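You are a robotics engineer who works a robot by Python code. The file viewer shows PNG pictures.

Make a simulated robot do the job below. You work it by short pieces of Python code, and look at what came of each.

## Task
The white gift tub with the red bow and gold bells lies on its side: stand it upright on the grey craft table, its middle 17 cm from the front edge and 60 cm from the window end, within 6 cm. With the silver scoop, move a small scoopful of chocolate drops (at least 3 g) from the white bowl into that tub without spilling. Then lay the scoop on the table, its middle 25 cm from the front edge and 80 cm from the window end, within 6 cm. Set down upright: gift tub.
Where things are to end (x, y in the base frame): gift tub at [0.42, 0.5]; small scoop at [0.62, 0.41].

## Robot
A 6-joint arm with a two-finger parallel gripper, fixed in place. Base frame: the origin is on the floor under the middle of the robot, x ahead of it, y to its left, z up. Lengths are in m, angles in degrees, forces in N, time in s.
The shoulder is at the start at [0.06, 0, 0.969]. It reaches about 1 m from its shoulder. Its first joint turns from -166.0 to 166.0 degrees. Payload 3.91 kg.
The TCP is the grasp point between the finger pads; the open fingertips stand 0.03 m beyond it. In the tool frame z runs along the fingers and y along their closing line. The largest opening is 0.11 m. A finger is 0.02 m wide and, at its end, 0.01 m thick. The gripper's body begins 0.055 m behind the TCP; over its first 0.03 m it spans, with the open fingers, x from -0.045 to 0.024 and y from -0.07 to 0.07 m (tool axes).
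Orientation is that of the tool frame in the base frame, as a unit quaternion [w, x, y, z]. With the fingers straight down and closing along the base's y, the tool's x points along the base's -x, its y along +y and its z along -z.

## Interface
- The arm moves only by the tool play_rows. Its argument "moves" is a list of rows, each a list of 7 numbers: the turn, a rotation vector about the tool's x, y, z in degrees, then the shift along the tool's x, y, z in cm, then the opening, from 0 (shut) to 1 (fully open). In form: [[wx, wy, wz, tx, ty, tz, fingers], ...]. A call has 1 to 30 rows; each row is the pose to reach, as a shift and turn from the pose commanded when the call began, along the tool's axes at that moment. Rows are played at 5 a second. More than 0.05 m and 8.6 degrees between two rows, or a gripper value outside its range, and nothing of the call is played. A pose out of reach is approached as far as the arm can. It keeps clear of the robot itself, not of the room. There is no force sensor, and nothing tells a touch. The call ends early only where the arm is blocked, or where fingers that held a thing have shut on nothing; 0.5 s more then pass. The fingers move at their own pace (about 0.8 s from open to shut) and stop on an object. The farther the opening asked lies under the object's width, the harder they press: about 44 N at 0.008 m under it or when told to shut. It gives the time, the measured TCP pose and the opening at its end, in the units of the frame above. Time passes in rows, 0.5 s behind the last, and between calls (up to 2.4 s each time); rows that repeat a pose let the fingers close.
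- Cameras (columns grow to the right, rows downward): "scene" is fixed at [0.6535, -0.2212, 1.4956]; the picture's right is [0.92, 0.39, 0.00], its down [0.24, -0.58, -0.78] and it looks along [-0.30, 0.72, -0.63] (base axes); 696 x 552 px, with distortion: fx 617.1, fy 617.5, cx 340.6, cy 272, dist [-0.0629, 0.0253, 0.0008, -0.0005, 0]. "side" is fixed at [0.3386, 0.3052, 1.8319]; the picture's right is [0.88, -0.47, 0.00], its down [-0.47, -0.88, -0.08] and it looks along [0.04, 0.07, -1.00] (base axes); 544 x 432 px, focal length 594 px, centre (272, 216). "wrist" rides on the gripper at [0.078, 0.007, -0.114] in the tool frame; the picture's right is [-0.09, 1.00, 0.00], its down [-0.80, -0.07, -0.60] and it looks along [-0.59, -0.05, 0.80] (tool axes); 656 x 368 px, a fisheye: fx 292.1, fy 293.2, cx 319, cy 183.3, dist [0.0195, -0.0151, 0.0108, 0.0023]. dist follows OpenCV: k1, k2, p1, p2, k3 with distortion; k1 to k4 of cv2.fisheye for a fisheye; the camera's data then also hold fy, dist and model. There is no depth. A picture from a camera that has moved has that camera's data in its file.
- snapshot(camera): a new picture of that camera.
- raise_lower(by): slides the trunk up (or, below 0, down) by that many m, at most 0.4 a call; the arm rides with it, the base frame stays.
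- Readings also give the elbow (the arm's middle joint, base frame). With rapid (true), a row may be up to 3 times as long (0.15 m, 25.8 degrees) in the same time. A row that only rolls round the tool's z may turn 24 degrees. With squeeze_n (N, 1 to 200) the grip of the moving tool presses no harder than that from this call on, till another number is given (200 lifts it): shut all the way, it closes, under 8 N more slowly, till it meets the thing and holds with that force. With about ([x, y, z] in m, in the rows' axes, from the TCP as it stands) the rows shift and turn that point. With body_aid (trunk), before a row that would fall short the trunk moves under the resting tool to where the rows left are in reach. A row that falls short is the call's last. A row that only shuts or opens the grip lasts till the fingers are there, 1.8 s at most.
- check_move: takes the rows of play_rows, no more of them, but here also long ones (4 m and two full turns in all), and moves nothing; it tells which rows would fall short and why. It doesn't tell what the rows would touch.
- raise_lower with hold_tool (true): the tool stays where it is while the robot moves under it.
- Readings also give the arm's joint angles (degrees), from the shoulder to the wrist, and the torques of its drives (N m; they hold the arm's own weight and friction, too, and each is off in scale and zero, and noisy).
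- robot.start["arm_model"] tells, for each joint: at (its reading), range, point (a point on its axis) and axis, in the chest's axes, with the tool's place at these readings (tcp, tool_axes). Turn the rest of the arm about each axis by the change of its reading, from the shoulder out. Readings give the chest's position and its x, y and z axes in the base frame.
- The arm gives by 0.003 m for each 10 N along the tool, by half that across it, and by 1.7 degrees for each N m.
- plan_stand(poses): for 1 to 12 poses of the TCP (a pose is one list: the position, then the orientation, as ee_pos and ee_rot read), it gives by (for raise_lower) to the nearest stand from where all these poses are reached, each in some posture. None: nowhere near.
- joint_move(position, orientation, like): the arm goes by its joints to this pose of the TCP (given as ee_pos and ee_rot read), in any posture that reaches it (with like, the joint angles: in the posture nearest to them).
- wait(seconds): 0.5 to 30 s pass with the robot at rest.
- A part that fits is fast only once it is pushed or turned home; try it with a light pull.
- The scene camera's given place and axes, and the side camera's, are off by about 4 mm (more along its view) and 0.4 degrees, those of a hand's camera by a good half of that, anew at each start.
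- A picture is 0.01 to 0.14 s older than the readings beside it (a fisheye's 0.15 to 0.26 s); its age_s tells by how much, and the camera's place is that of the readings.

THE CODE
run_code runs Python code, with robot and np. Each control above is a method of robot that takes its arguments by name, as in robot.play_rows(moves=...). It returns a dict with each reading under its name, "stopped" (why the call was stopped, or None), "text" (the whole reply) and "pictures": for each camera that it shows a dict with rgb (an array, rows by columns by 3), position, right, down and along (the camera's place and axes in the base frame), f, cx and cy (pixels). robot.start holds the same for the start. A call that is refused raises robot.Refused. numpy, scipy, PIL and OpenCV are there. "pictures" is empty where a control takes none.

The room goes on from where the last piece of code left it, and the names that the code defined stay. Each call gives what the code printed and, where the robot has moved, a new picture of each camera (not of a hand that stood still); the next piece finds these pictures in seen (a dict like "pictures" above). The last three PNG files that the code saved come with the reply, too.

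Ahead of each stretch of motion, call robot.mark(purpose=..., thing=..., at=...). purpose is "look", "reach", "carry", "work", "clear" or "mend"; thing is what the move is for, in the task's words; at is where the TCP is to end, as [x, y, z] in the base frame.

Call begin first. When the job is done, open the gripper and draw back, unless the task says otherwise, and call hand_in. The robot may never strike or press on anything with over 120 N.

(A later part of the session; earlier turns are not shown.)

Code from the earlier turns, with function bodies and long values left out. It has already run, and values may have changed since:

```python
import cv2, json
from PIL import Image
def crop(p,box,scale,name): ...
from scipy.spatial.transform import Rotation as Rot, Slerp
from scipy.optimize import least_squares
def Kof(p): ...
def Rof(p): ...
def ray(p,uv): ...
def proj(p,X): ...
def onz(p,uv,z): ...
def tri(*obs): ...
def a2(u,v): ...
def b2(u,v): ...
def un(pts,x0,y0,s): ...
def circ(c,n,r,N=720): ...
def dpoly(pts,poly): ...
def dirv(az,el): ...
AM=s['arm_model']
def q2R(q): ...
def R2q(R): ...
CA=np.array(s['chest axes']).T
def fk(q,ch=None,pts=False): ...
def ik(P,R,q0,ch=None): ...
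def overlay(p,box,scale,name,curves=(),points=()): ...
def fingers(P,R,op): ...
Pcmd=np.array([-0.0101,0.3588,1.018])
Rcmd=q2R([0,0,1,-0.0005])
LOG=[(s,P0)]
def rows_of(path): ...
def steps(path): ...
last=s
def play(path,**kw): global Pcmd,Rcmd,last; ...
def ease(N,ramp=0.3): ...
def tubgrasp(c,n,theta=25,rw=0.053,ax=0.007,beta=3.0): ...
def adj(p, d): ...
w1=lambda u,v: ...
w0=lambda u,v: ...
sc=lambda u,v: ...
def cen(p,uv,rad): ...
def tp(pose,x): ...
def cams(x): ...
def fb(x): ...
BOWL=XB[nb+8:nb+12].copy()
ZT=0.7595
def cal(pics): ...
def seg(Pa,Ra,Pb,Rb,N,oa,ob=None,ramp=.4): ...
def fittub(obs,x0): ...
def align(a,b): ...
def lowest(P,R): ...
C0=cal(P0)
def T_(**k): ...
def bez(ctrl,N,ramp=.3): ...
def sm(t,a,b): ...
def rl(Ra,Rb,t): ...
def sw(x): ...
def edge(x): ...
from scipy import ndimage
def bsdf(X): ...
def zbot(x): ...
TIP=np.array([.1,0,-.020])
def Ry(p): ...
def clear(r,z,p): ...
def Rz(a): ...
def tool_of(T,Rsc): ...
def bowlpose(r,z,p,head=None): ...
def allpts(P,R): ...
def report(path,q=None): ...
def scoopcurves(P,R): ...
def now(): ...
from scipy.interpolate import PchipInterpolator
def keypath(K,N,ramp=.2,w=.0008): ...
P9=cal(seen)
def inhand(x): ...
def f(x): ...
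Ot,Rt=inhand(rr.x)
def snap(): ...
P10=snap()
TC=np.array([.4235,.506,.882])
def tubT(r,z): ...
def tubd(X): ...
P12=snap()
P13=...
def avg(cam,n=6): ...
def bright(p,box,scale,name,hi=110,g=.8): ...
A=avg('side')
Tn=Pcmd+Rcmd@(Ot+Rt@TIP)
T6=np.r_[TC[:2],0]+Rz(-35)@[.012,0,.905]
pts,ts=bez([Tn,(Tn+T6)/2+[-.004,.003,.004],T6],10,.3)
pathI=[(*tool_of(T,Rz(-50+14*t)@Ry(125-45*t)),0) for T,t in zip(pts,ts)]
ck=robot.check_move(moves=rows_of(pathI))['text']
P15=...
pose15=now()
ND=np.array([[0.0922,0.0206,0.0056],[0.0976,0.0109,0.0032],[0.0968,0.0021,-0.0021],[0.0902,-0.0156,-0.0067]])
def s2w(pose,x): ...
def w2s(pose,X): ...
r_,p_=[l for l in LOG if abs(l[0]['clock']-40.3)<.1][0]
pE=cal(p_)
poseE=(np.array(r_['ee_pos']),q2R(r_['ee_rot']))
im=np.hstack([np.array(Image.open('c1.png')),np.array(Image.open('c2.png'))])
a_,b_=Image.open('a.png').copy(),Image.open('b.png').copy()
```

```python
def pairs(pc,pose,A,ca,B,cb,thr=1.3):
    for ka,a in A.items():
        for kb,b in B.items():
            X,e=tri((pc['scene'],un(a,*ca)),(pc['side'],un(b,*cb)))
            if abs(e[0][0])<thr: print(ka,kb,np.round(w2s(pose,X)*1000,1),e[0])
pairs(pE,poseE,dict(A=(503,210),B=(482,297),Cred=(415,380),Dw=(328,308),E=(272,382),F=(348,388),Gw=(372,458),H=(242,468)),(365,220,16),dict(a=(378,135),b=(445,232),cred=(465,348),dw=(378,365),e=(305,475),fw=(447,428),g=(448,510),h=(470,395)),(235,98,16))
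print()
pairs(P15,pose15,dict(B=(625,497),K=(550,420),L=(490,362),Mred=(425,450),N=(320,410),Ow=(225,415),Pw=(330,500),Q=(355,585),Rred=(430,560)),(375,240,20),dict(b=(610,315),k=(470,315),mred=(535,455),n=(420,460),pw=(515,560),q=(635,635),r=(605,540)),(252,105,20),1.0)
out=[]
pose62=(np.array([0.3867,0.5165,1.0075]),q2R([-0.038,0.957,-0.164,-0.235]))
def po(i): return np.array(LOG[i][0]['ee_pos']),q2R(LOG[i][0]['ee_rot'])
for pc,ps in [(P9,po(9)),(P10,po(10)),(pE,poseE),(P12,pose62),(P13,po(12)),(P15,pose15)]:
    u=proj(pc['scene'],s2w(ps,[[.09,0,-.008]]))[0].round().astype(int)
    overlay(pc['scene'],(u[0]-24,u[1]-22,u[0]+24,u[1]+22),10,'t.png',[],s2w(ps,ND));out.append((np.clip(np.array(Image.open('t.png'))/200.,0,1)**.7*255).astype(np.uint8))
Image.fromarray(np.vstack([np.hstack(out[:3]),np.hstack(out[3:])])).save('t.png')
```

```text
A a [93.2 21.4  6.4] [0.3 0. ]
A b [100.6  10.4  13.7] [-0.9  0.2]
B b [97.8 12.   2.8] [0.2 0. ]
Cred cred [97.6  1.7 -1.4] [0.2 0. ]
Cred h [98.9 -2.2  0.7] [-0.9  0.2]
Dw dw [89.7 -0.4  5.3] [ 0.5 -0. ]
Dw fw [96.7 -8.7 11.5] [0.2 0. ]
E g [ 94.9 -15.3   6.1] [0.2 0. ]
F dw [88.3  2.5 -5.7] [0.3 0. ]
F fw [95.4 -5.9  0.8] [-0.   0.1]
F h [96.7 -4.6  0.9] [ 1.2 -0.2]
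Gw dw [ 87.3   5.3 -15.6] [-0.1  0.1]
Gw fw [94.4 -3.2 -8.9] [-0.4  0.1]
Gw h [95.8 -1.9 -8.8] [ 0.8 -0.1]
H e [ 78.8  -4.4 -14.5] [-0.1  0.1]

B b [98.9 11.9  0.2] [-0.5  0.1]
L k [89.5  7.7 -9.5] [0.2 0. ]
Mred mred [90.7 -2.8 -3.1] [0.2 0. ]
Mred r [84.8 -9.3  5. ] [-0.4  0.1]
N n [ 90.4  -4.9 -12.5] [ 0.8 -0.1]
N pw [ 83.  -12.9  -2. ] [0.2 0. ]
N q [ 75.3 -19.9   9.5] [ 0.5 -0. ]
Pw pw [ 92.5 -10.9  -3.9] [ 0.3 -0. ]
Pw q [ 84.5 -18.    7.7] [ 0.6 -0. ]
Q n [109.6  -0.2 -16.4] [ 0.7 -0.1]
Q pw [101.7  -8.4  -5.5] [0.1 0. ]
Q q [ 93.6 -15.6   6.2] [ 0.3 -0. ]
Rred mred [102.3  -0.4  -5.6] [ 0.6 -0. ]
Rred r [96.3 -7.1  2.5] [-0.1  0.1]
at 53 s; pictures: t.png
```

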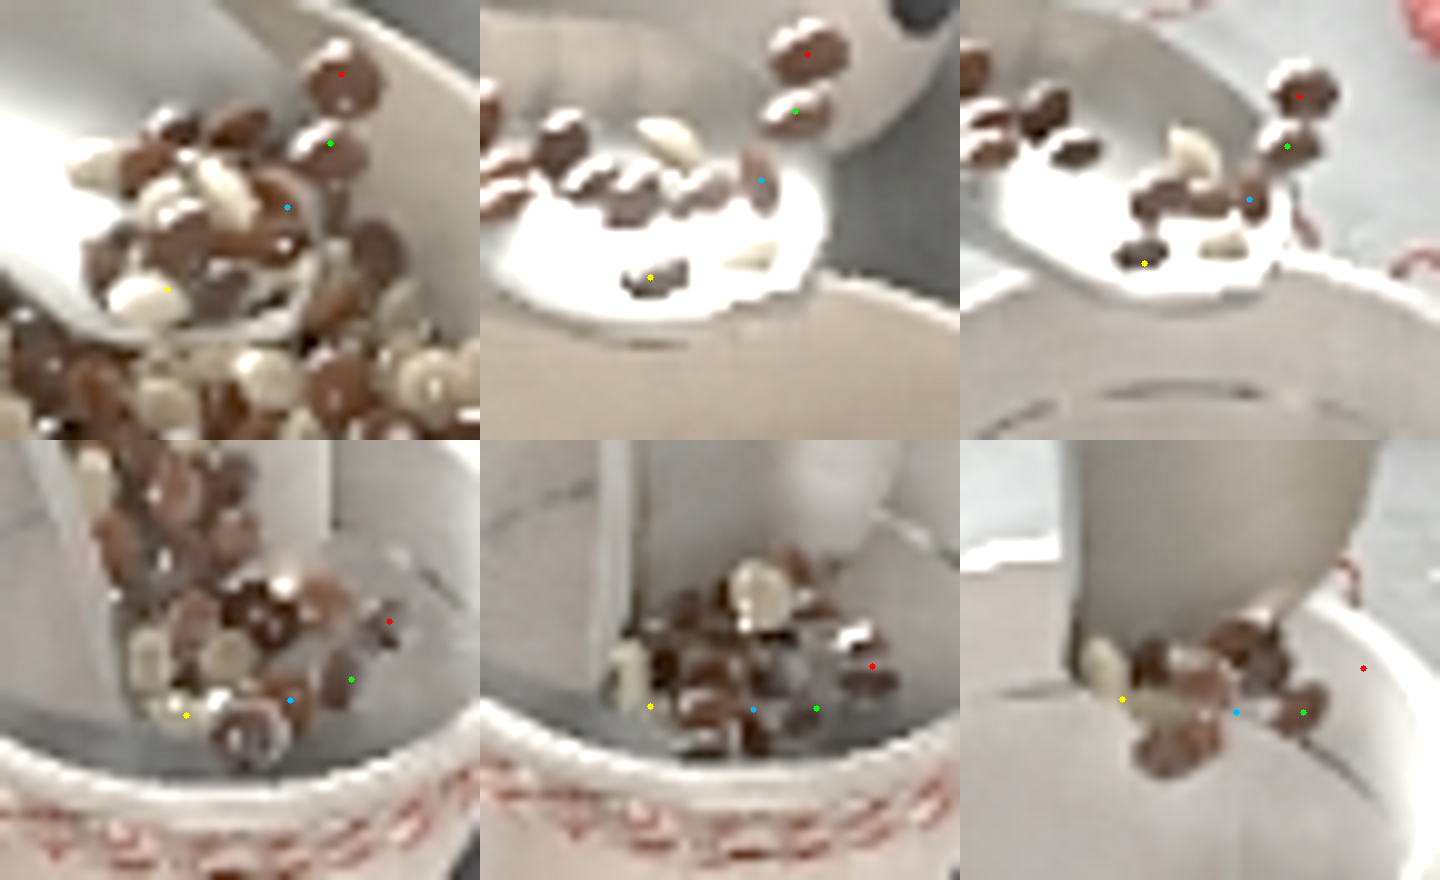

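```python
def Rx(a): return Rot.from_euler('x',a,degrees=True).as_matrix()
CAM=np.array([[x,y,z] for x in (.058,.08,.108) for y in (-.014,.007,.028) for z in (-.098,-.12,-.15)])
WR=np.array([[.055*np.cos(a),.055*np.sin(a),z] for a in np.arange(0,6.28,.52) for z in (-.13,-.17,-.21,-.26)])
def tabled(X):
    d=-(X[:,0]*.70+X[:,1]*.714-.474);zz=X[:,2]-ZT
    return (np.hypot(np.maximum(d,0),np.maximum(zz,0))+np.minimum(np.maximum(d,zz),0)).min()
def bowld(X):
    rr=np.linalg.norm(X[:,:2]-BOWL[:2],axis=1)-.075;zz=X[:,2]-.828
    return (np.hypot(np.maximum(rr,0),np.maximum(zz,0))+np.minimum(np.maximum(rr,zz),0)).min()
def hand(P,R): return np.vstack([allpts(P,R),P+np.vstack([CAM,WR])@R.T])
overlay(P15['scene'],(370,80,560,240),6,'a.png',[],pose15[0]+np.vstack([CAM[[0,2,6,8,18,20,24,26]],WR])@pose15[1].T)
LIP=np.array([.097,0,.003])
def lippose(L,Rsc): return tool_of(L+Rsc@(TIP-LIP),Rsc)
for h in (-80,-90,-100,-110):
  for th in (148,156):
    for ph in (0,15,30):
        P,R=lippose(np.r_[TC[:2],0]+Rz(h)@[-.016,0,.876],Rz(h)@Ry(th)@Rx(ph))
        q,e=ik(P,R,[-25,55,0,100,130,90,-145]);X=hand(P,R)
        print(h,th,ph,np.round(q),P.round(3),'tub %.0f bowl %.0f table %.0f'%(tubd(X)*1e3,bowld(X)*1e3,tabled(X)*1e3),np.round(-(R@Rt)[2],2),fk(q,pts=True)[2][5].round(2))
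```

```text
-80 148 0 [ -23.   60.    0.   85.  114.  102. -146.] [0.443 0.39  0.948] tub 19 bowl -38 table 30 [0.53 0.   0.85] [0.48 0.2  0.87]
-80 148 15 [ -24.   58.    0.   93.  123.   98. -141.] [0.441 0.39  0.949] tub 17 bowl -5 table 33 [0.53 0.22 0.82] [0.43 0.2  0.87]
-80 148 30 [ -25.   55.    0.  101.  133.   92. -136.] [0.438 0.39  0.95 ] tub 15 bowl 30 table 46 [0.53 0.42 0.73] [0.39 0.2  0.89]
-80 156 0 [ -23.   66.    0.   83.  117.  111. -148.] [0.445 0.381 0.929] tub 19 bowl -50 table -5 [0.41 0.   0.91] [0.48 0.21 0.82]
-80 156 15 [ -24.   65.    0.   91.  126.  107. -142.] [0.442 0.381 0.929] tub 13 bowl -10 table 2 [0.41 0.24 0.88] [0.43 0.2  0.83]
-80 156 30 [ -25.   62.    0.   99.  136.  102. -136.] [0.44  0.381 0.93 ] tub 7 bowl 3 table 16 [0.41 0.46 0.79] [0.39 0.2  0.84]
-90 148 0 [ -24.   59.    0.   94.  121.  100. -155.] [0.423 0.388 0.948] tub 19 bowl -16 table 30 [0.53 0.   0.85] [0.42 0.2  0.87]
-90 148 15 [ -26.   57.    0.  101.  133.   98. -150.] [0.42  0.389 0.949] tub 17 bowl 23 table 33 [0.53 0.22 0.82] [0.38 0.2  0.87]
-90 148 30 [ -29.   55.    0.  108.  146.   94. -144.] [0.418 0.389 0.95 ] tub 15 bowl 35 table 50 [0.53 0.42 0.73] [0.34 0.21 0.89]
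-90 156 0 [ -24.   65.    0.   91.  124.  110. -158.] [0.423 0.38  0.929] tub 19 bowl -17 table -1 [0.41 0.   0.91] [0.42 0.2  0.82]
-90 156 15 [ -26.   64.    0.   99.  135.  109. -151.] [0.42  0.38  0.929] tub 13 bowl 4 table 2 [0.41 0.24 0.88] [0.38 0.21 0.83]
-90 156 30 [ -29.   62.    0.  106.  148.  106. -144.] [0.418 0.38  0.93 ] tub 7 bowl 5 table 20 [0.41 0.46 0.79] [0.34 0.21 0.84]
-100 148 0 [ -27.   58.    0.  102.  131.  101. -164.] [0.402 0.39  0.948] tub 19 bowl 15 table 30 [0.53 0.   0.85] [0.37 0.2  0.87]
-100 148 15 [ -30.   57.    0.  108.  145.  101. -158.] [0.4   0.391 0.949] tub 17 bowl 39 table 34 [0.53 0.22 0.82] [0.33 0.22 0.87]
-100 148 30 [ -35.   55.    0.  115.  161.   98. -150.] [0.398 0.392 0.95 ] tub 15 bowl 49 table 55 [0.53 0.42 0.73] [0.29 0.23 0.89]
-100 156 0 [ -27.   65.    0.   99.  133.  111. -167.] [0.401 0.382 0.929] tub 19 bowl 10 table -1 [0.41 0.   0.91] [0.37 0.21 0.82]
-100 156 15 [ -30.   65.    0.  106.  147.  112. -159.] [0.398 0.382 0.929] tub 13 bowl 9 table 2 [0.41 0.24 0.88] [0.33 0.22 0.83]
-100 156 30 [ -35.   63.    0.  112.  162.  111. -149.] [0.396 0.383 0.93 ] tub 7 bowl 26 table 27 [0.41 0.46 0.79] [0.29 0.23 0.84]
-110 148 0 [ -31.   58.    0.  109.  143.  103. -172.] [0.382 0.396 0.948] tub 19 bowl 45 table 30 [0.53 0.   0.85] [0.32 0.22 0.87]
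-110 148 15 [ -37.   58.    0.  114.  160.  105. -164.] [0.38  0.397 0.949] tub 17 bowl 56 table 40 [0.53 0.22 0.82] [0.28 0.24 0.87]
-110 148 30 [ -44.   56.    0.  119.  179.  103. -154.] [0.378 0.398 0.95 ] tub 15 bowl 65 table 56 [0.53 0.42 0.73] [0.24 0.26 0.89]
-110 156 0 [ -32.   66.    0.  106.  144.  114. -174.] [0.379 0.388 0.929] tub 19 bowl 21 table -1 [0.41 0.   0.91] [0.32 0.22 0.82]
-110 156 15 [ -37.   66.    0.  111.  161.  117. -164.] [0.377 0.389 0.929] tub 13 bowl 33 table 11 [0.41 0.24 0.88] [0.28 0.24 0.83]
-110 156 30 [ -44.   64.    0.  117.  180.  115. -150.] [0.375 0.39  0.93 ] tub 7 bowl 48 table 29 [0.41 0.46 0.79] [0.24 0.26 0.84]
at 53 s; pictures: a.png
```

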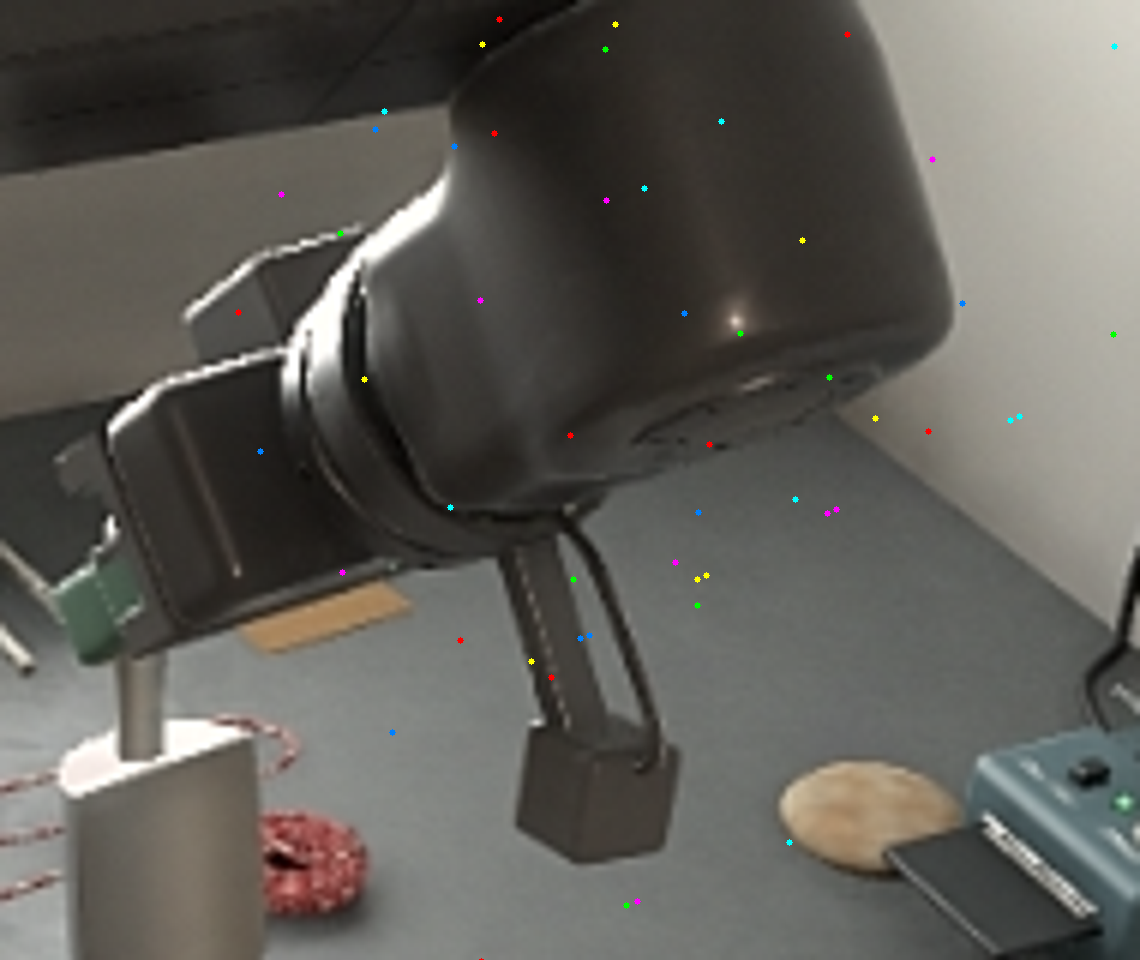

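```python
Ln=Pcmd+Rcmd@(Ot+Rt@LIP);L7=np.r_[TC[:2],0]+Rz(-100)@[-.014,0,.880]
KJ=np.array([[0,-36,80,0,*Ln],[.35,-68,98,6,*(TC[:2]+[.004,-.002]),.886],[.68,-93,122,14,*L7[:2],.880],[1,-100,150,18,*L7]])
fJ=PchipInterpolator(KJ[:,0],KJ[:,1:])
pathJ=[(*lippose(k[3:],Rz(k[0])@Ry(k[1])@Rx(k[2])),0) for k in fJ(ease(18,.2))]
def report2(path,q=None):
    q=np.array(last['joint angles']) if q is None else q
    for P,R,o in path:
        q,e=ik(P,R,q);X=hand(P,R)
        print(np.round(q),P.round(3),'lip',(P+R@(Ot+Rt@LIP)).round(3),'tub %.0f bowl %.0f table %.0f'%(tubd(X)*1e3,bowld(X)*1e3,tabled(X)*1e3),np.round(-(R@Rt)[2],2))
    return q
q=report2(pathJ);print(steps(pathJ))
print(robot.check_move(moves=rows_of(pathJ))['text'])
```

```text
[-44.  47.   0.  43.  46.  97. -96.] [0.437 0.495 1.062] lip [0.45  0.487 0.911] tub 25 bowl 115 table 144 [ 0.99 -0.   -0.16]
[-43.  46.   0.  46.  47.  93. -95.] [0.437 0.495 1.058] lip [0.446 0.489 0.907] tub 22 bowl 116 table 141 [ 0.99 -0.   -0.13]
[-42.  44.   0.  51.  50.  87. -94.] [0.437 0.494 1.053] lip [0.441 0.492 0.901] tub 19 bowl 119 table 137 [ 1.   -0.   -0.09]
[-41.  42.   0.  57.  54.  80. -93.] [0.437 0.491 1.047] lip [0.435 0.495 0.896] tub 18 bowl 123 table 131 [ 1.   -0.   -0.03]
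[-40.  40.   0.  62.  59.  74. -94.] [0.437 0.486 1.042] lip [0.431 0.499 0.891] tub 19 bowl 128 table 126 [1.   0.   0.03]
[-38.  38.   0.  68.  64.  68. -95.] [0.437 0.48  1.038] lip [0.428 0.502 0.888] tub 21 bowl 132 table 123 [1.   0.01 0.09]
[-37.  36.   0.  73.  71.  62. -98.] [0.437 0.473 1.033] lip [0.427 0.505 0.885] tub 21 bowl 134 table 120 [0.99 0.02 0.16]
[ -36.   35.    0.   79.   79.   57. -103.] [0.436 0.465 1.029] lip [0.427 0.509 0.884] tub 22 bowl 134 table 118 [0.97 0.03 0.23]
[ -35.   34.    0.   85.   90.   53. -110.] [0.432 0.457 1.023] lip [0.426 0.513 0.882] tub 22 bowl 119 table 116 [0.95 0.05 0.31]
[ -34.   33.    0.   91.  103.   51. -120.] [0.427 0.449 1.017] lip [0.426 0.517 0.881] tub 19 bowl 103 table 114 [0.92 0.08 0.38]
[ -33.   34.    0.   97.  116.   53. -131.] [0.422 0.44  1.01 ] lip [0.426 0.519 0.88 ] tub 18 bowl 88 table 112 [0.88 0.11 0.46]
[ -31.   36.    0.  101.  126.   59. -140.] [0.417 0.43  1.002] lip [0.426 0.52  0.88 ] tub 19 bowl 76 table 111 [0.84 0.13 0.53]
[ -31.   40.    0.  105.  134.   67. -146.] [0.413 0.419 0.993] lip [0.426 0.52  0.88 ] tub 19 bowl 66 table 110 [0.78 0.16 0.6 ]
[ -30.   44.    0.  108.  140.   76. -151.] [0.408 0.409 0.983] lip [0.426 0.52  0.88 ] tub 19 bowl 61 table 96 [0.72 0.19 0.67]
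[ -30.   49.    0.  110.  144.   86. -154.] [0.403 0.4   0.971] lip [0.426 0.52  0.88 ] tub 18 bowl 59 table 74 [0.65 0.22 0.73]
[ -31.   54.    0.  110.  147.   95. -156.] [0.4   0.393 0.96 ] lip [0.426 0.52  0.88 ] tub 18 bowl 55 table 53 [0.57 0.25 0.78]
[ -31.   57.    0.  110.  148.  101. -157.] [0.399 0.388 0.951] lip [0.426 0.52  0.88 ] tub 18 bowl 41 table 39 [0.52 0.26 0.81]
[ -31.   58.    0.  110.  148.  103. -157.] [0.399 0.387 0.948] lip [0.426 0.52  0.88 ] tub 18 bowl 36 table 34 [0.5  0.27 0.82]
(np.float64(0.015325558781231347), np.float64(8.790451179622922))
every row is in reach
at 53 s; pictures: scene, wrist, side
```

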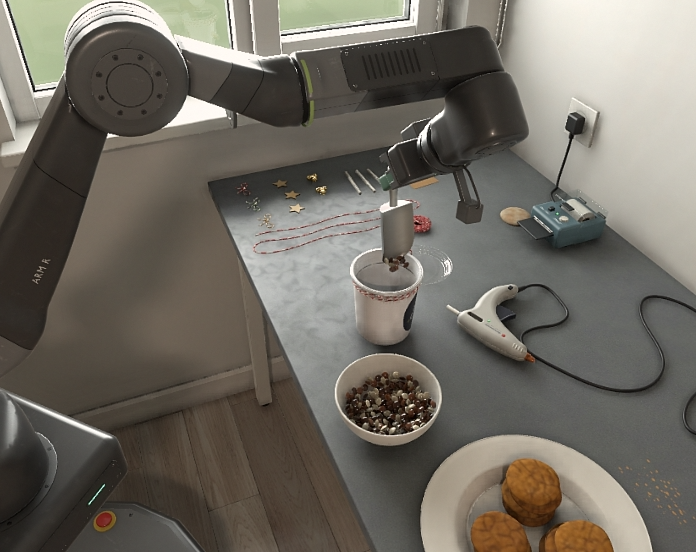

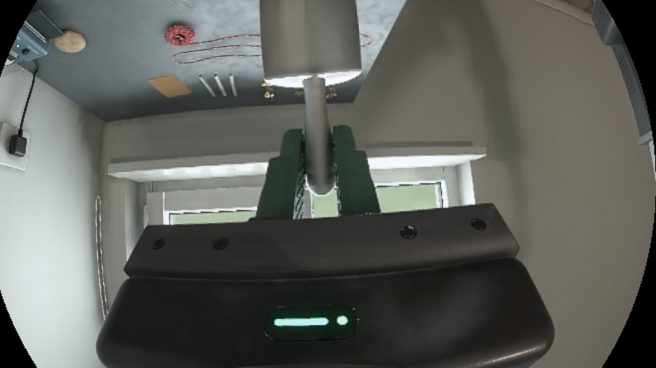

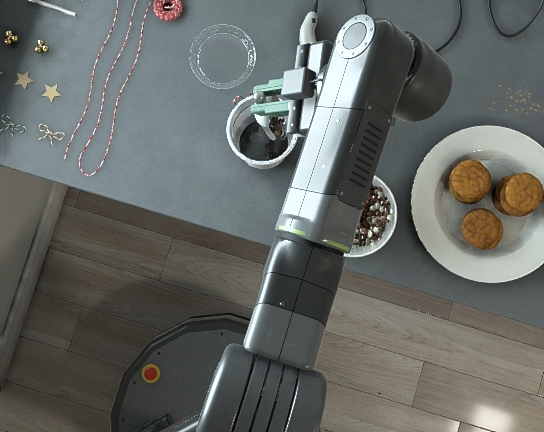

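```python
pathJ=[(*lippose(k[3:],Rz(k[0])@Ry(k[1])@Rx(k[2])),0) for k in fJ(ease(21,.2))]
print(steps(pathJ))
robot.mark(purpose='mend',thing='chocolate drops',at=[float(v) for v in pathJ[-1][0]])
r=play(pathJ)
P16=snap();crop(P16['scene'],(340,225,440,330),10,'a.png');bright(P16['side'],(220,88,305,173),12,'b.png',hi=130)
```

```text
(np.float64(0.013104976711031401), np.float64(7.506158791420985))
clock: 57.1
ee_pos: [0.3987, 0.387, 0.9475]
ee_rot: [0.635, -0.224, 0.503, 0.542]
opening: 0.0153
joint angles: [-30.6, 58.3, 0.0, 109.9, 148.2, 103.3, -156.8]
joint torques: [-0.37, -22.27, -0.03, -0.83, 0.31, 0.98, -0.06]
elbow: [0.3522, 0.1738, 1.238]
joints allow a turn about the tool's z of: [320.0, -10.0]
trunk travel left (down, up): [-0.384, 0.156]
chest position: [0.0009, 0.0004, 0.9679]
chest axes: [[1.0, 0.0, -0.0012], [0.0, 1.0, -0.0012], [0.0012, 0.0012, 1.0]]
stopped None err mm [ 0.0903  0.0892 -0.6047] deg [-0.1042  0.0026  0.0328]
at 57 s; pictures: scene, wrist, side, a.png, b.png
```

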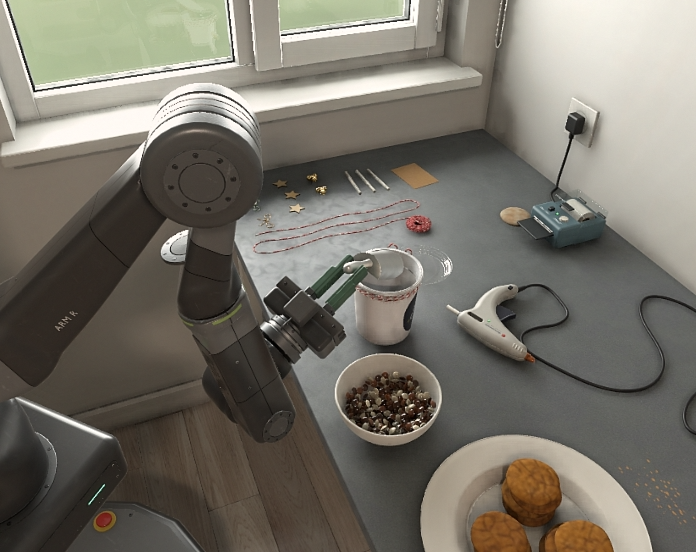

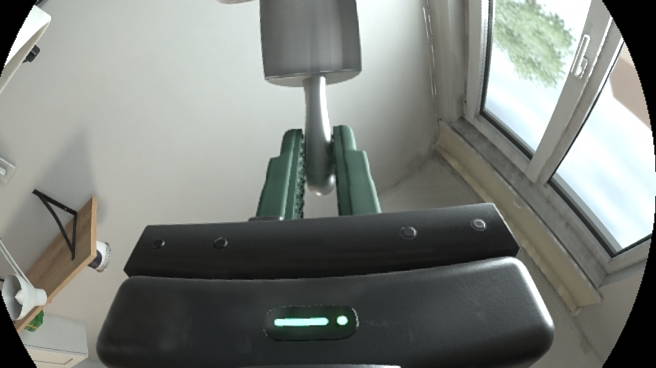

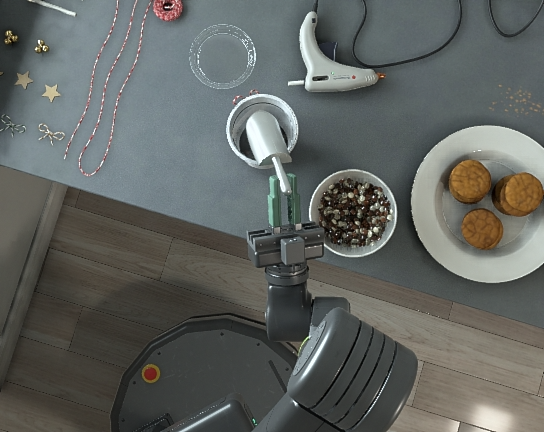

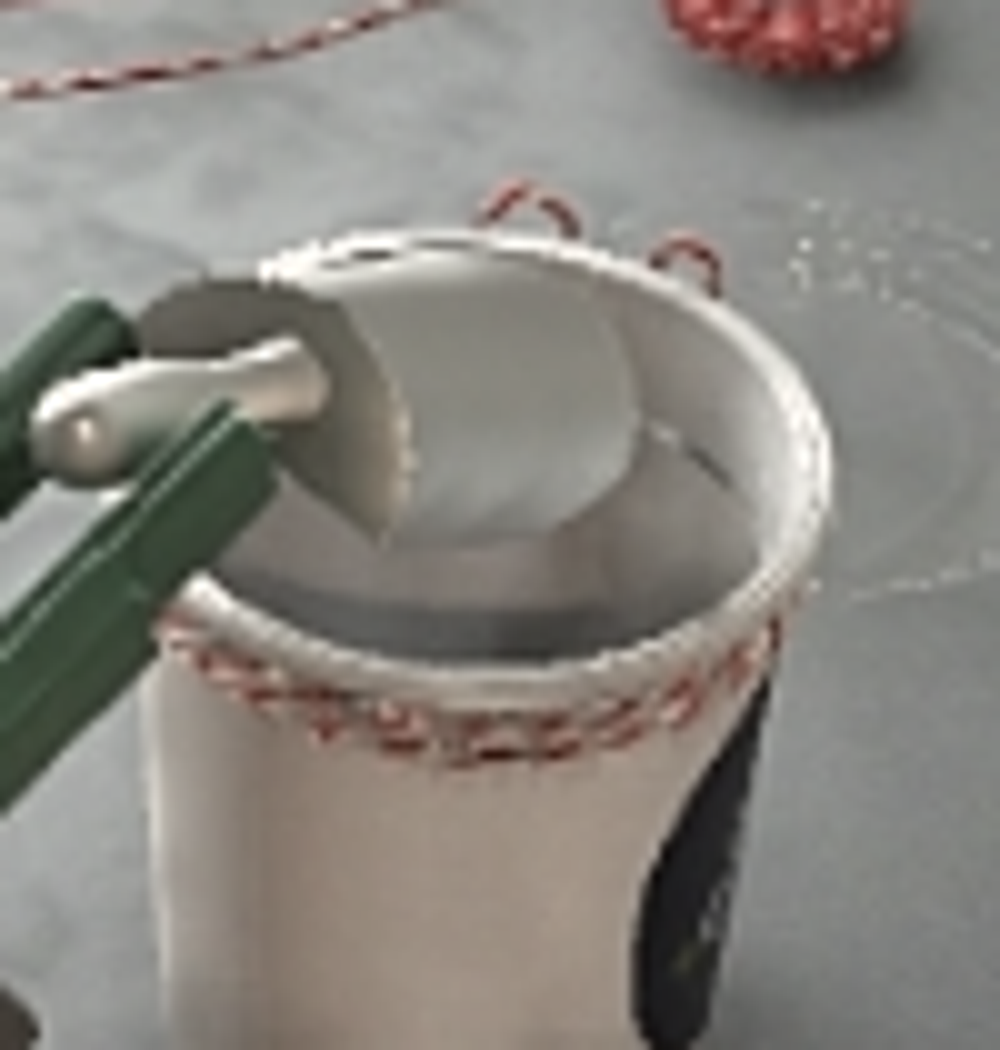

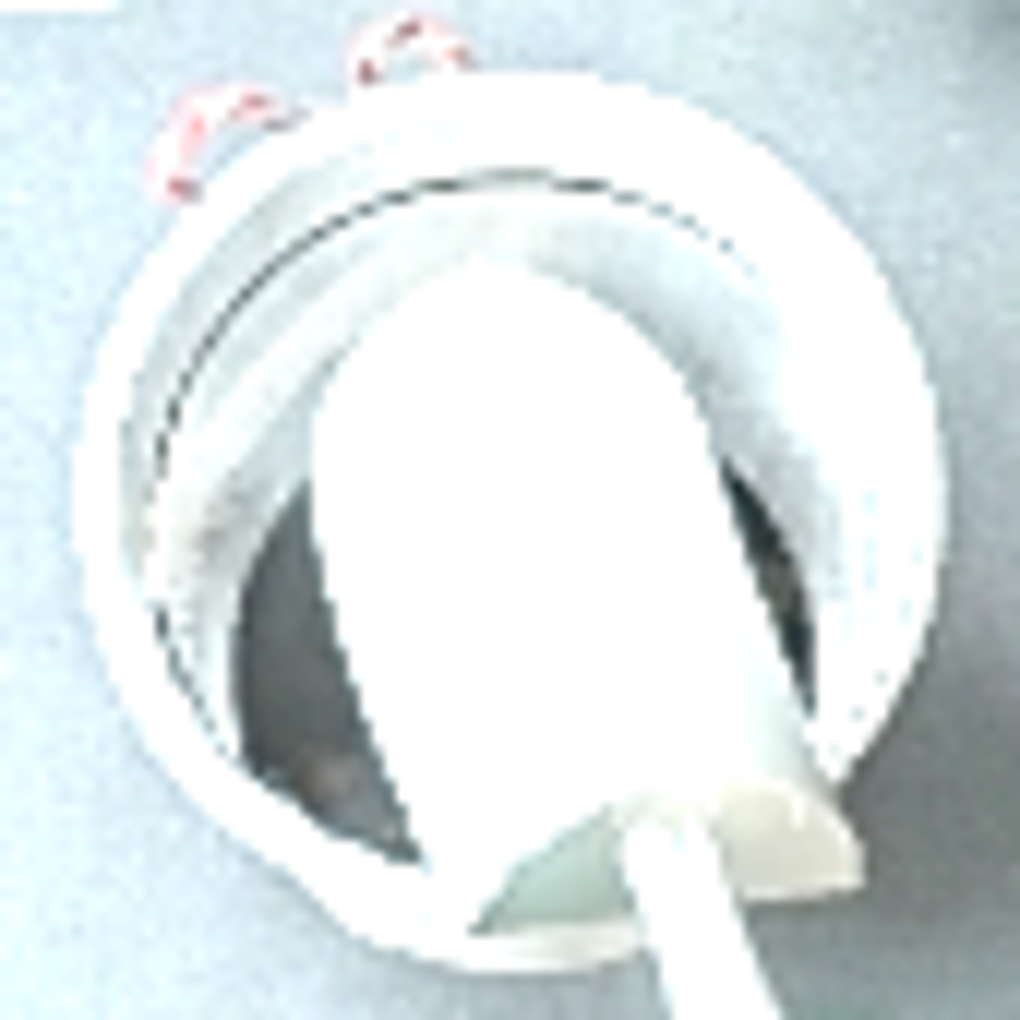

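```python
LOG.append((last,dict(seen)))
ND2=np.array([[98.9,11.9,.2],[96.3,-7.1,2.5],[93.6,-15.6,6.2],[90.7,-2.8,-3.1],[92.5,-10.9,-3.9],[92,8,-3]])/1000
overlay(P16['scene'],(340,225,440,330),10,'a.png',scoopcurves(*now())[:1],s2w(now(),ND2))
```

```text
at 57 s; pictures: a.png
```

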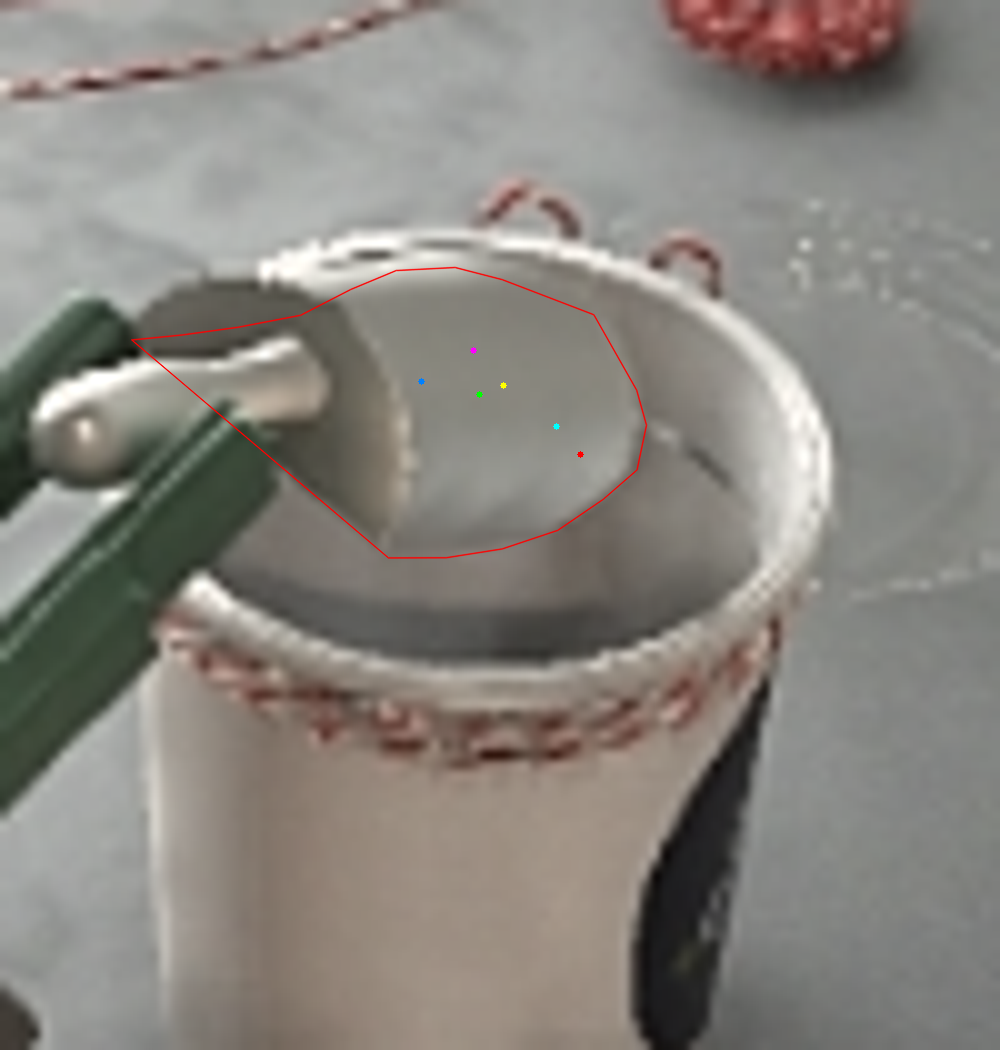

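```python
Xs=(Rcmd@Rt)[:,0];Pa=Pcmd-0.026*Xs+[0,0,.003]
pathK=[(Pa,Rcmd,0),(Pcmd.copy(),Rcmd,0),(Pa,Rcmd,0),(Pcmd.copy(),Rcmd,0)]
L8=np.array([.436,.497,.915])
KL=np.array([[0,-100,150,18,*L7],[.38,-88,120,13,.426,.517,.889],[.72,-65,96,6,.429,.508,.900],[1,-45,75,0,*L8]])
fL=PchipInterpolator(KL[:,0],KL[:,1:])
pathL=[(*lippose(k[3:],Rz(k[0])@Ry(k[1])@Rx(k[2])),0) for k in fL(ease(18,.2))]
q=report2(pathK+pathL);print(steps(pathK+pathL))
ck=robot.check_move(moves=rows_of(pathK+pathL))['text'];print(ck)
ok=all(tubd(hand(P,R))>.012 and bowld(hand(P,R))>.02 and tabled(hand(P,R))>.02 for P,R,_ in pathK+pathL)
if 'every row' in ck and ok and steps(pathK+pathL)[1]<8.6:
    robot.mark(purpose='mend',thing='chocolate drops',at=[float(v) for v in Pcmd])
    r=play(pathK,rapid=True)
    robot.mark(purpose='carry',thing='silver scoop',at=[0.57,0.42,0.80])
    r=play(pathL)
    P17=snap();crop(P17['scene'],(340,180,440,310),8,'a.png');bright(P17['side'],(230,105,300,170),14,'b.png')
```

```text
[ -28.   56.    0.  113.  146.  104. -156.] [0.395 0.365 0.964] lip [0.422 0.498 0.896] tub 19 bowl 56 table 57 [0.5  0.27 0.82]
[ -31.   58.    0.  110.  148.  103. -157.] [0.399 0.387 0.948] lip [0.426 0.52  0.88 ] tub 18 bowl 36 table 34 [0.5  0.27 0.82]
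[ -28.   56.    0.  113.  146.  104. -156.] [0.395 0.365 0.964] lip [0.422 0.498 0.896] tub 19 bowl 56 table 57 [0.5  0.27 0.82]
[ -31.   58.    0.  110.  148.  103. -157.] [0.399 0.387 0.948] lip [0.426 0.52  0.88 ] tub 18 bowl 36 table 34 [0.5  0.27 0.82]
[ -31.   57.    0.  110.  148.  101. -157.] [0.399 0.388 0.951] lip [0.426 0.52  0.88 ] tub 18 bowl 41 table 39 [0.52 0.26 0.81]
[ -30.   54.    0.  110.  146.   96. -156.] [0.402 0.392 0.959] lip [0.426 0.52  0.881] tub 18 bowl 53 table 52 [0.57 0.25 0.79]
[ -30.   49.    0.  109.  143.   88. -154.] [0.406 0.398 0.971] lip [0.426 0.519 0.882] tub 19 bowl 55 table 71 [0.63 0.22 0.74]
[ -29.   45.    0.  107.  138.   79. -150.] [0.411 0.405 0.983] lip [0.426 0.519 0.884] tub 19 bowl 55 table 92 [0.7  0.2  0.69]
[ -29.   41.    0.  104.  132.   71. -145.] [0.416 0.413 0.994] lip [0.426 0.519 0.885] tub 21 bowl 61 table 114 [0.76 0.17 0.63]
[ -30.   37.    0.  101.  124.   63. -138.] [0.421 0.422 1.005] lip [0.426 0.518 0.887] tub 22 bowl 72 table 118 [0.81 0.14 0.56]
[ -31.   35.    0.   96.  115.   58. -130.] [0.425 0.432 1.014] lip [0.426 0.517 0.889] tub 23 bowl 86 table 120 [0.86 0.12 0.5 ]
[ -32.   34.    0.   91.  105.   55. -122.] [0.429 0.442 1.023] lip [0.426 0.516 0.891] tub 22 bowl 103 table 123 [0.9  0.09 0.43]
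[ -33.   33.    0.   86.   94.   55. -113.] [0.434 0.451 1.03 ] lip [0.427 0.515 0.892] tub 22 bowl 119 table 125 [0.93 0.07 0.36]
[ -35.   34.    0.   81.   84.   57. -105.] [0.437 0.461 1.037] lip [0.427 0.513 0.894] tub 21 bowl 136 table 128 [0.96 0.05 0.29]
[-36.  35.   0.  75.  75.  61. -99.] [0.439 0.471 1.043] lip [0.428 0.511 0.897] tub 22 bowl 142 table 131 [0.98 0.03 0.21]
[-38.  36.   0.  69.  67.  65. -95.] [0.439 0.481 1.048] lip [0.429 0.509 0.899] tub 22 bowl 143 table 134 [0.99 0.02 0.13]
[-40.  38.   0.  64.  60.  70. -92.] [0.436 0.49  1.052] lip [0.43  0.507 0.902] tub 24 bowl 142 table 137 [1.   0.   0.05]
[-42.  39.   0.  59.  54.  75. -89.] [0.432 0.499 1.057] lip [0.431 0.504 0.905] tub 26 bowl 139 table 140 [ 1.   -0.   -0.03]
[-44.  41.   0.  55.  49.  80. -88.] [0.427 0.507 1.06 ] lip [0.433 0.502 0.908] tub 28 bowl 136 table 143 [ 0.99 -0.   -0.11]
[-46.  42.   0.  51.  44.  84. -88.] [0.421 0.513 1.062] lip [0.434 0.499 0.912] tub 31 bowl 133 table 145 [ 0.98 -0.   -0.19]
[-48.  43.   0.  48.  41.  87. -88.] [0.416 0.517 1.063] lip [0.436 0.498 0.914] tub 33 bowl 132 table 146 [ 0.97 -0.   -0.24]
[-48.  43.   0.  48.  40.  88. -88.] [0.414 0.518 1.064] lip [0.436 0.497 0.915] tub 33 bowl 131 table 147 [ 0.97  0.   -0.26]
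(np.float64(0.027622454633866242), np.float64(7.741025185246822))
every row is in reach
clock: 58.5
ee_pos: [0.3971, 0.3871, 0.9473]
ee_rot: [0.634, -0.225, 0.503, 0.542]
opening: 0.0153
joint angles: [-30.6, 58.5, 0.0, 110.0, 148.2, 103.5, -157.0]
joint torques: [0.22, -22.11, 0.01, -0.44, 0.23, 0.96, -0.08]
elbow: [0.3507, 0.1751, 1.2367]
joints allow a turn about the tool's z of: [330.0, -10.0]
trunk travel left (down, up): [-0.384, 0.156]
chest position: [0.0008, 0.0005, 0.9679]
chest axes: [[1.0, -0.0001, -0.001], [0.0, 1.0, -0.0012], [0.001, 0.0012, 1.0]]
stopped None err mm [-1.5097  0.1892 -0.8047] deg [-0.2027 -0.0019  0.1525]
clock: 62.5
ee_pos: [0.4135, 0.5176, 1.0653]
ee_rot: [-0.131, 0.868, -0.357, -0.32]
opening: 0.0153
joint angles: [-47.9, 42.7, 0.0, 48.1, 40.5, 87.7, -88.5]
joint torques: [-0.18, -25.96, -0.12, -8.72, -0.06, -0.05, -0.09]
elbow: [0.2306, 0.1885, 1.3176]
joints allow a turn about the tool's z of: [260.0, -80.0]
trunk travel left (down, up): [-0.384, 0.156]
chest position: [0.0007, 0.0009, 0.9679]
chest axes: [[1.0, 0.0, -0.001], [0.0, 1.0, -0.0016], [0.001, 0.0016, 1.0]]
stopped None err mm [-0.6645  0.0646  1.4969] deg [ 0.1894 -0.0345 -0.1493]
at 63 s; pictures: scene, wrist, side, a.png, b.png
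```

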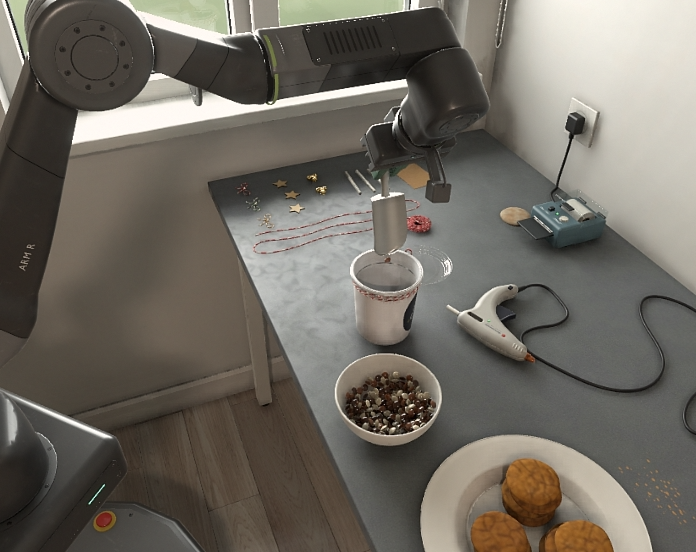

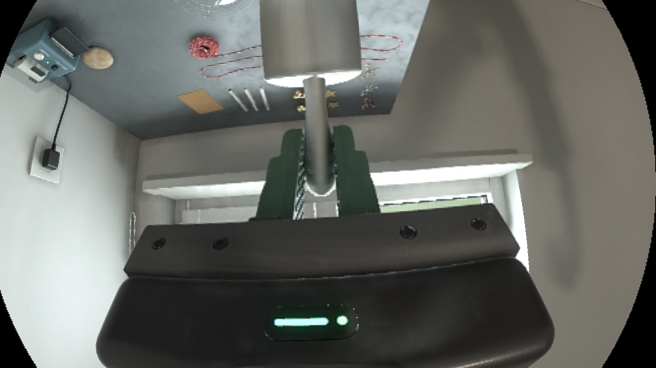

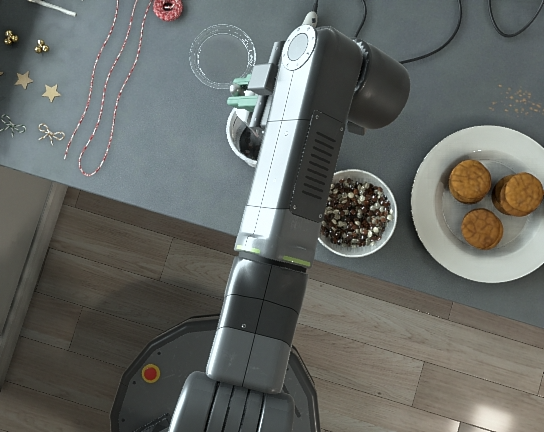

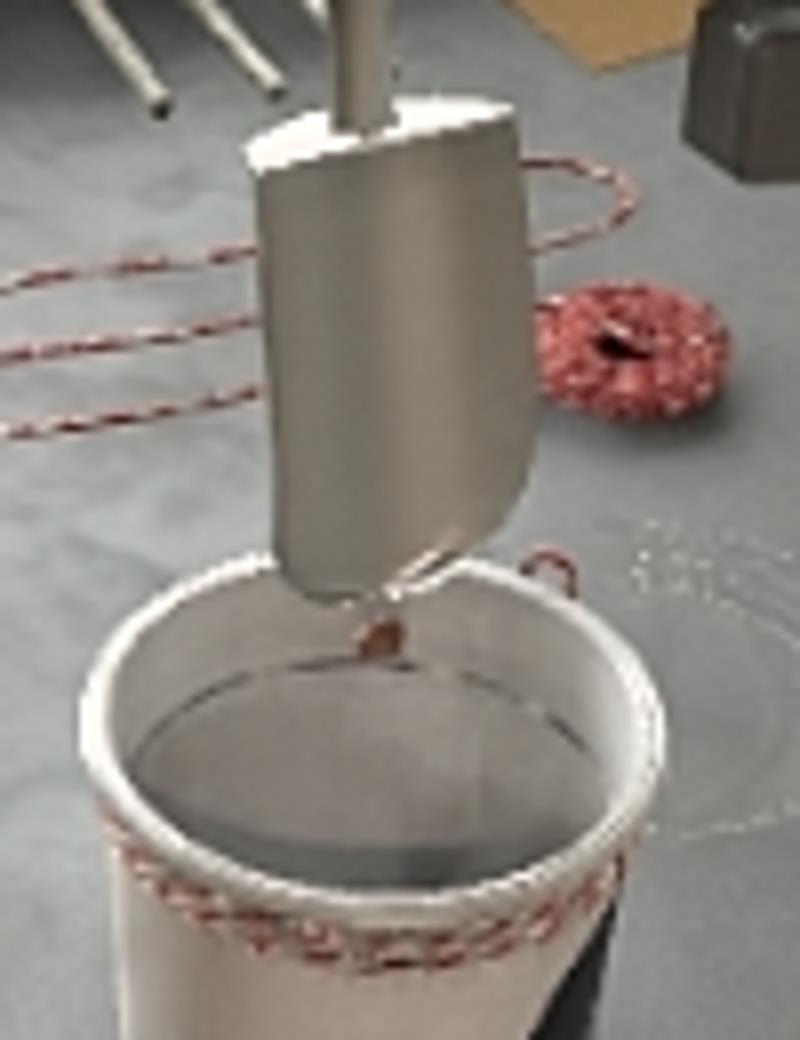

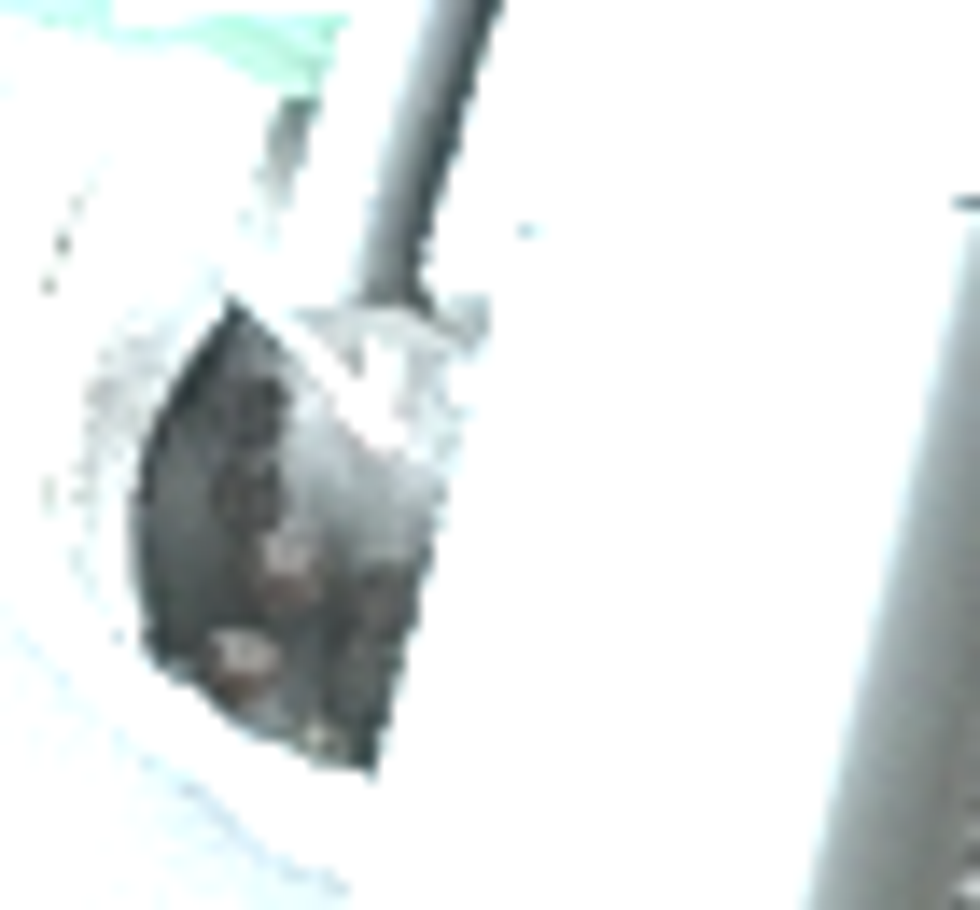

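```python
LOG.append((last,dict(seen)))
Sd=C0['side'];Sc=C0['scene']
pSI=np.array([(411,203),(489,125),(490,282.5),(434,148),(434,259)],float);pSC=np.array([(420,520),(430,482),(460,451),(516,434),(570,445),(615,477),(645,525)],float)
def f(x):
    C1=circ(x[:3],[0,0,1],x[3],180);return np.r_[dpoly(pSI,proj(Sd,C1)),dpoly(pSC,proj(Sc,C1))]
PL=least_squares(f,[.727,.217,.78,.14],x_scale=.01).x;print('plate',PL)
GUN=onz(Sd,[(288,81),(288,86),(305,85),(305,92),(340,92),(372,86),(386,77),(372,69),(340,62),(337,42),(318,42),(317,12),(308,12),(299,38),(305,72),(305,80)],.785)[:,:2]
cor=onz(Sc,[(208,182),(373,551),(484,129)],ZT);u_=(cor[1]-cor[0]);u_/=np.linalg.norm(u_);v_=np.array([-u_[1],u_[0],0]);print(cor,'targets',cor[0]+.6*u_+.17*v_,cor[0]+.8*u_+.25*v_)
def prism(d,zz): return (np.hypot(np.maximum(d,0),np.maximum(zz,0))+np.minimum(np.maximum(d,zz),0)).min()
gm=np.zeros((1000,1000),np.uint8);cv2.fillPoly(gm,[np.round(GUN*1000).astype(np.int32)],1);GD=ndimage.distance_transform_edt(1-gm)/1000
def gund(X): return prism(ndimage.map_coordinates(GD,[X[:,1]*1000,X[:,0]*1000],order=1,mode='nearest'),X[:,2]-.794)
def plated(X): return prism(np.linalg.norm(X[:,:2]-PL[:2],axis=1)-PL[3],X[:,2]-PL[2])
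MID=np.array([.017,0,-.0247])
def laypose(m,h,dz=0,p=0):
    Rsc=Rz(h)@Ry(p);return tool_of(np.r_[m,ZT+dz]+Rsc@(TIP-MID),Rsc)
for h in range(-150,21,10):
    best=None
    for dx in np.arange(-.025,.026,.005):
        for dy in np.arange(-.025,.026,.005):
            if np.hypot(dx,dy)>.0255: continue
            P,R=laypose([.62+dx,.41+dy],h);X=hand(P,R);c=np.array([tubd(X),bowld(X),plated(X),gund(X)])
            sc_=min(c.min(),.025)-.1*np.hypot(dx,dy)
            if best is None or sc_>best[0]: best=(sc_,dx,dy,c,P,R)
    print(h,np.round(best[1:3],3),np.round(best[3]*1000),np.round(ik(best[4],best[5],[-50,55,0,70,-30,70,-80-h*.5])[0]))
```

```text
plate [0.7272 0.2171 0.7853 0.1404]
[[-0.1142  0.795   0.7595]
 [ 0.5493  0.1269  0.7595]
 [ 0.415   1.322   0.7595]] targets [0.4292 0.4891 0.7595] [0.6269 0.4035 0.7595]
-150 [0.02  0.015] [112.  18.  56.  33.] [-39.  95.   0. -16.   7. 117.  12.]
-140 [0.02  0.015] [125.  20.  48.  21.] [-41.  95.   0. -15.   1. 116.   2.]
-130 [0.025 0.005] [150.  14.  24.  18.] [-43.  95.   0. -13.  -5. 115. -10.]
-120 [0.02  0.005] [141.  11.  14.  10.] [-45.  95.   0. -13. -11. 115. -19.]
-110 [0.01 0.  ] [114.   7.   7.  10.] [-48.  96.   0. -12. -16. 116. -29.]
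-100 [0.    0.005] [88.  9.  7.  7.] [-50.  96.   0. -11. -20. 116. -37.]
-90 [-0.015  0.01 ] [58.  8. 12.  8.] [-53.  96.   0. -10. -23. 117. -45.]
-80 [-0.02  0.01] [35. 17. 11. 12.] [-54.  91.   0.   3. -25. 110. -49.]
-70 [-0.02   0.015] [15. 32. 16. 12.] [-56.  83.   0.  21. -27.  98. -53.]
-60 [0.   0.02] [ 8. 61. 13.  9.] [-56.  80.   0.  28. -30.  90. -59.]
-50 [0.02  0.015] [ 6. 67.  5. 17.] [-55.  76.   0.  37. -34.  80. -65.]
-40 [-0.01   0.005] [ 1. 40.  5. 30.] [-57.  68.   0.  56. -38.  67. -64.]
-30 [0.015 0.   ] [ 5. 21.  4. 31.] [-55.  66.   0.  63. -42.  57. -70.]
-20 [0.015 0.005] [ 3.  6.  7. 38.] [-54.  63.   0.  70. -47.  48. -73.]
-10 [0. 0.] [-2. -2. 15. 66.] [-53.  59.   0.  80. -56.  38. -72.]
0 [0. 0.] [ 3. -3. 27. 64.] [-51.  56.   0.  87. -65.  30. -73.]
10 [-0.01  0.02] [-2. -3. 63. 35.] [-50.  55.   0.  90. -73.  23. -74.]
20 [0. 0.] [ 34. -14.  50.  43.] [-42.  54.   0.  95. -95.  13. -67.]
at 63 s; pictures: none, as the robot has not moved
```

```python
def axes(q):
    R=np.eye(3);A=[]
    for i in range(7):
        a=np.array(AM['axis'][i],float)
        A.append(CA@R@a)
        if i==2: continue
        R=R@Rot.from_rotvec(a/np.linalg.norm(a)*np.radians(q[i]-AM['at'][i])).as_matrix()
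    return A
def boxpts(lo,hi,st=.01):
    g=[np.linspace(a,b,max(2,int(np.ceil((b-a)/st))+1)) for a,b in zip(lo,hi)]
    X=np.array(np.meshgrid(*g)).reshape(3,-1).T
    return X[(np.isclose(X,lo)|np.isclose(X,hi)).any(1)]
def boxline(lo,hi):
    c=lambda i,j,k:[(lo,hi)[i][0],(lo,hi)[j][1],(lo,hi)[k][2]]
    return np.array([c(*t) for t in [(0,0,0),(1,0,0),(1,1,0),(0,1,0),(0,0,0),(0,0,1),(1,0,1),(1,0,0),(1,0,1),(1,1,1),(1,1,0),(1,1,1),(0,1,1),(0,1,0),(0,1,1),(0,0,1)]])
TB=[((-.024,-.058,-.108),(.024,.058,-.055)),((-.047,-.017,-.1),(-.02,.017,-.055)),((-.038,-.038,-.17),(.038,.038,-.108)),((.06,-.01,-.145),(.102,.024,-.1))]
FB=[((-.042,-.042,-.042),(.042,.042,.042)),((-.11,.03,-.034),(.034,.098,.034)),((-.26,.03,-.036),(-.11,.105,.036))]
def armshape(q,P,R,fn=boxpts):
    A=axes(q);F=np.c_[A[4],A[5],np.cross(A[4],A[5])];Wc=P-.205*R[:,2]
    return [P+fn(*b)@R.T for b in TB]+[Wc+fn(*b)@F.T for b in FB]
for i,cam,box,nm in [(1,'side',(120,150,320,400),'a.png'),(11,'scene',(80,40,380,260),'b.png'),(10,'side',(70,160,330,360),'c.png')]:
    overlay(cal(LOG[i][1])[cam],box,4,nm,armshape(LOG[i][0]['joint angles'],*po(i),fn=boxline))
```

```text
at 63 s; pictures: a.png, b.png, c.png
```

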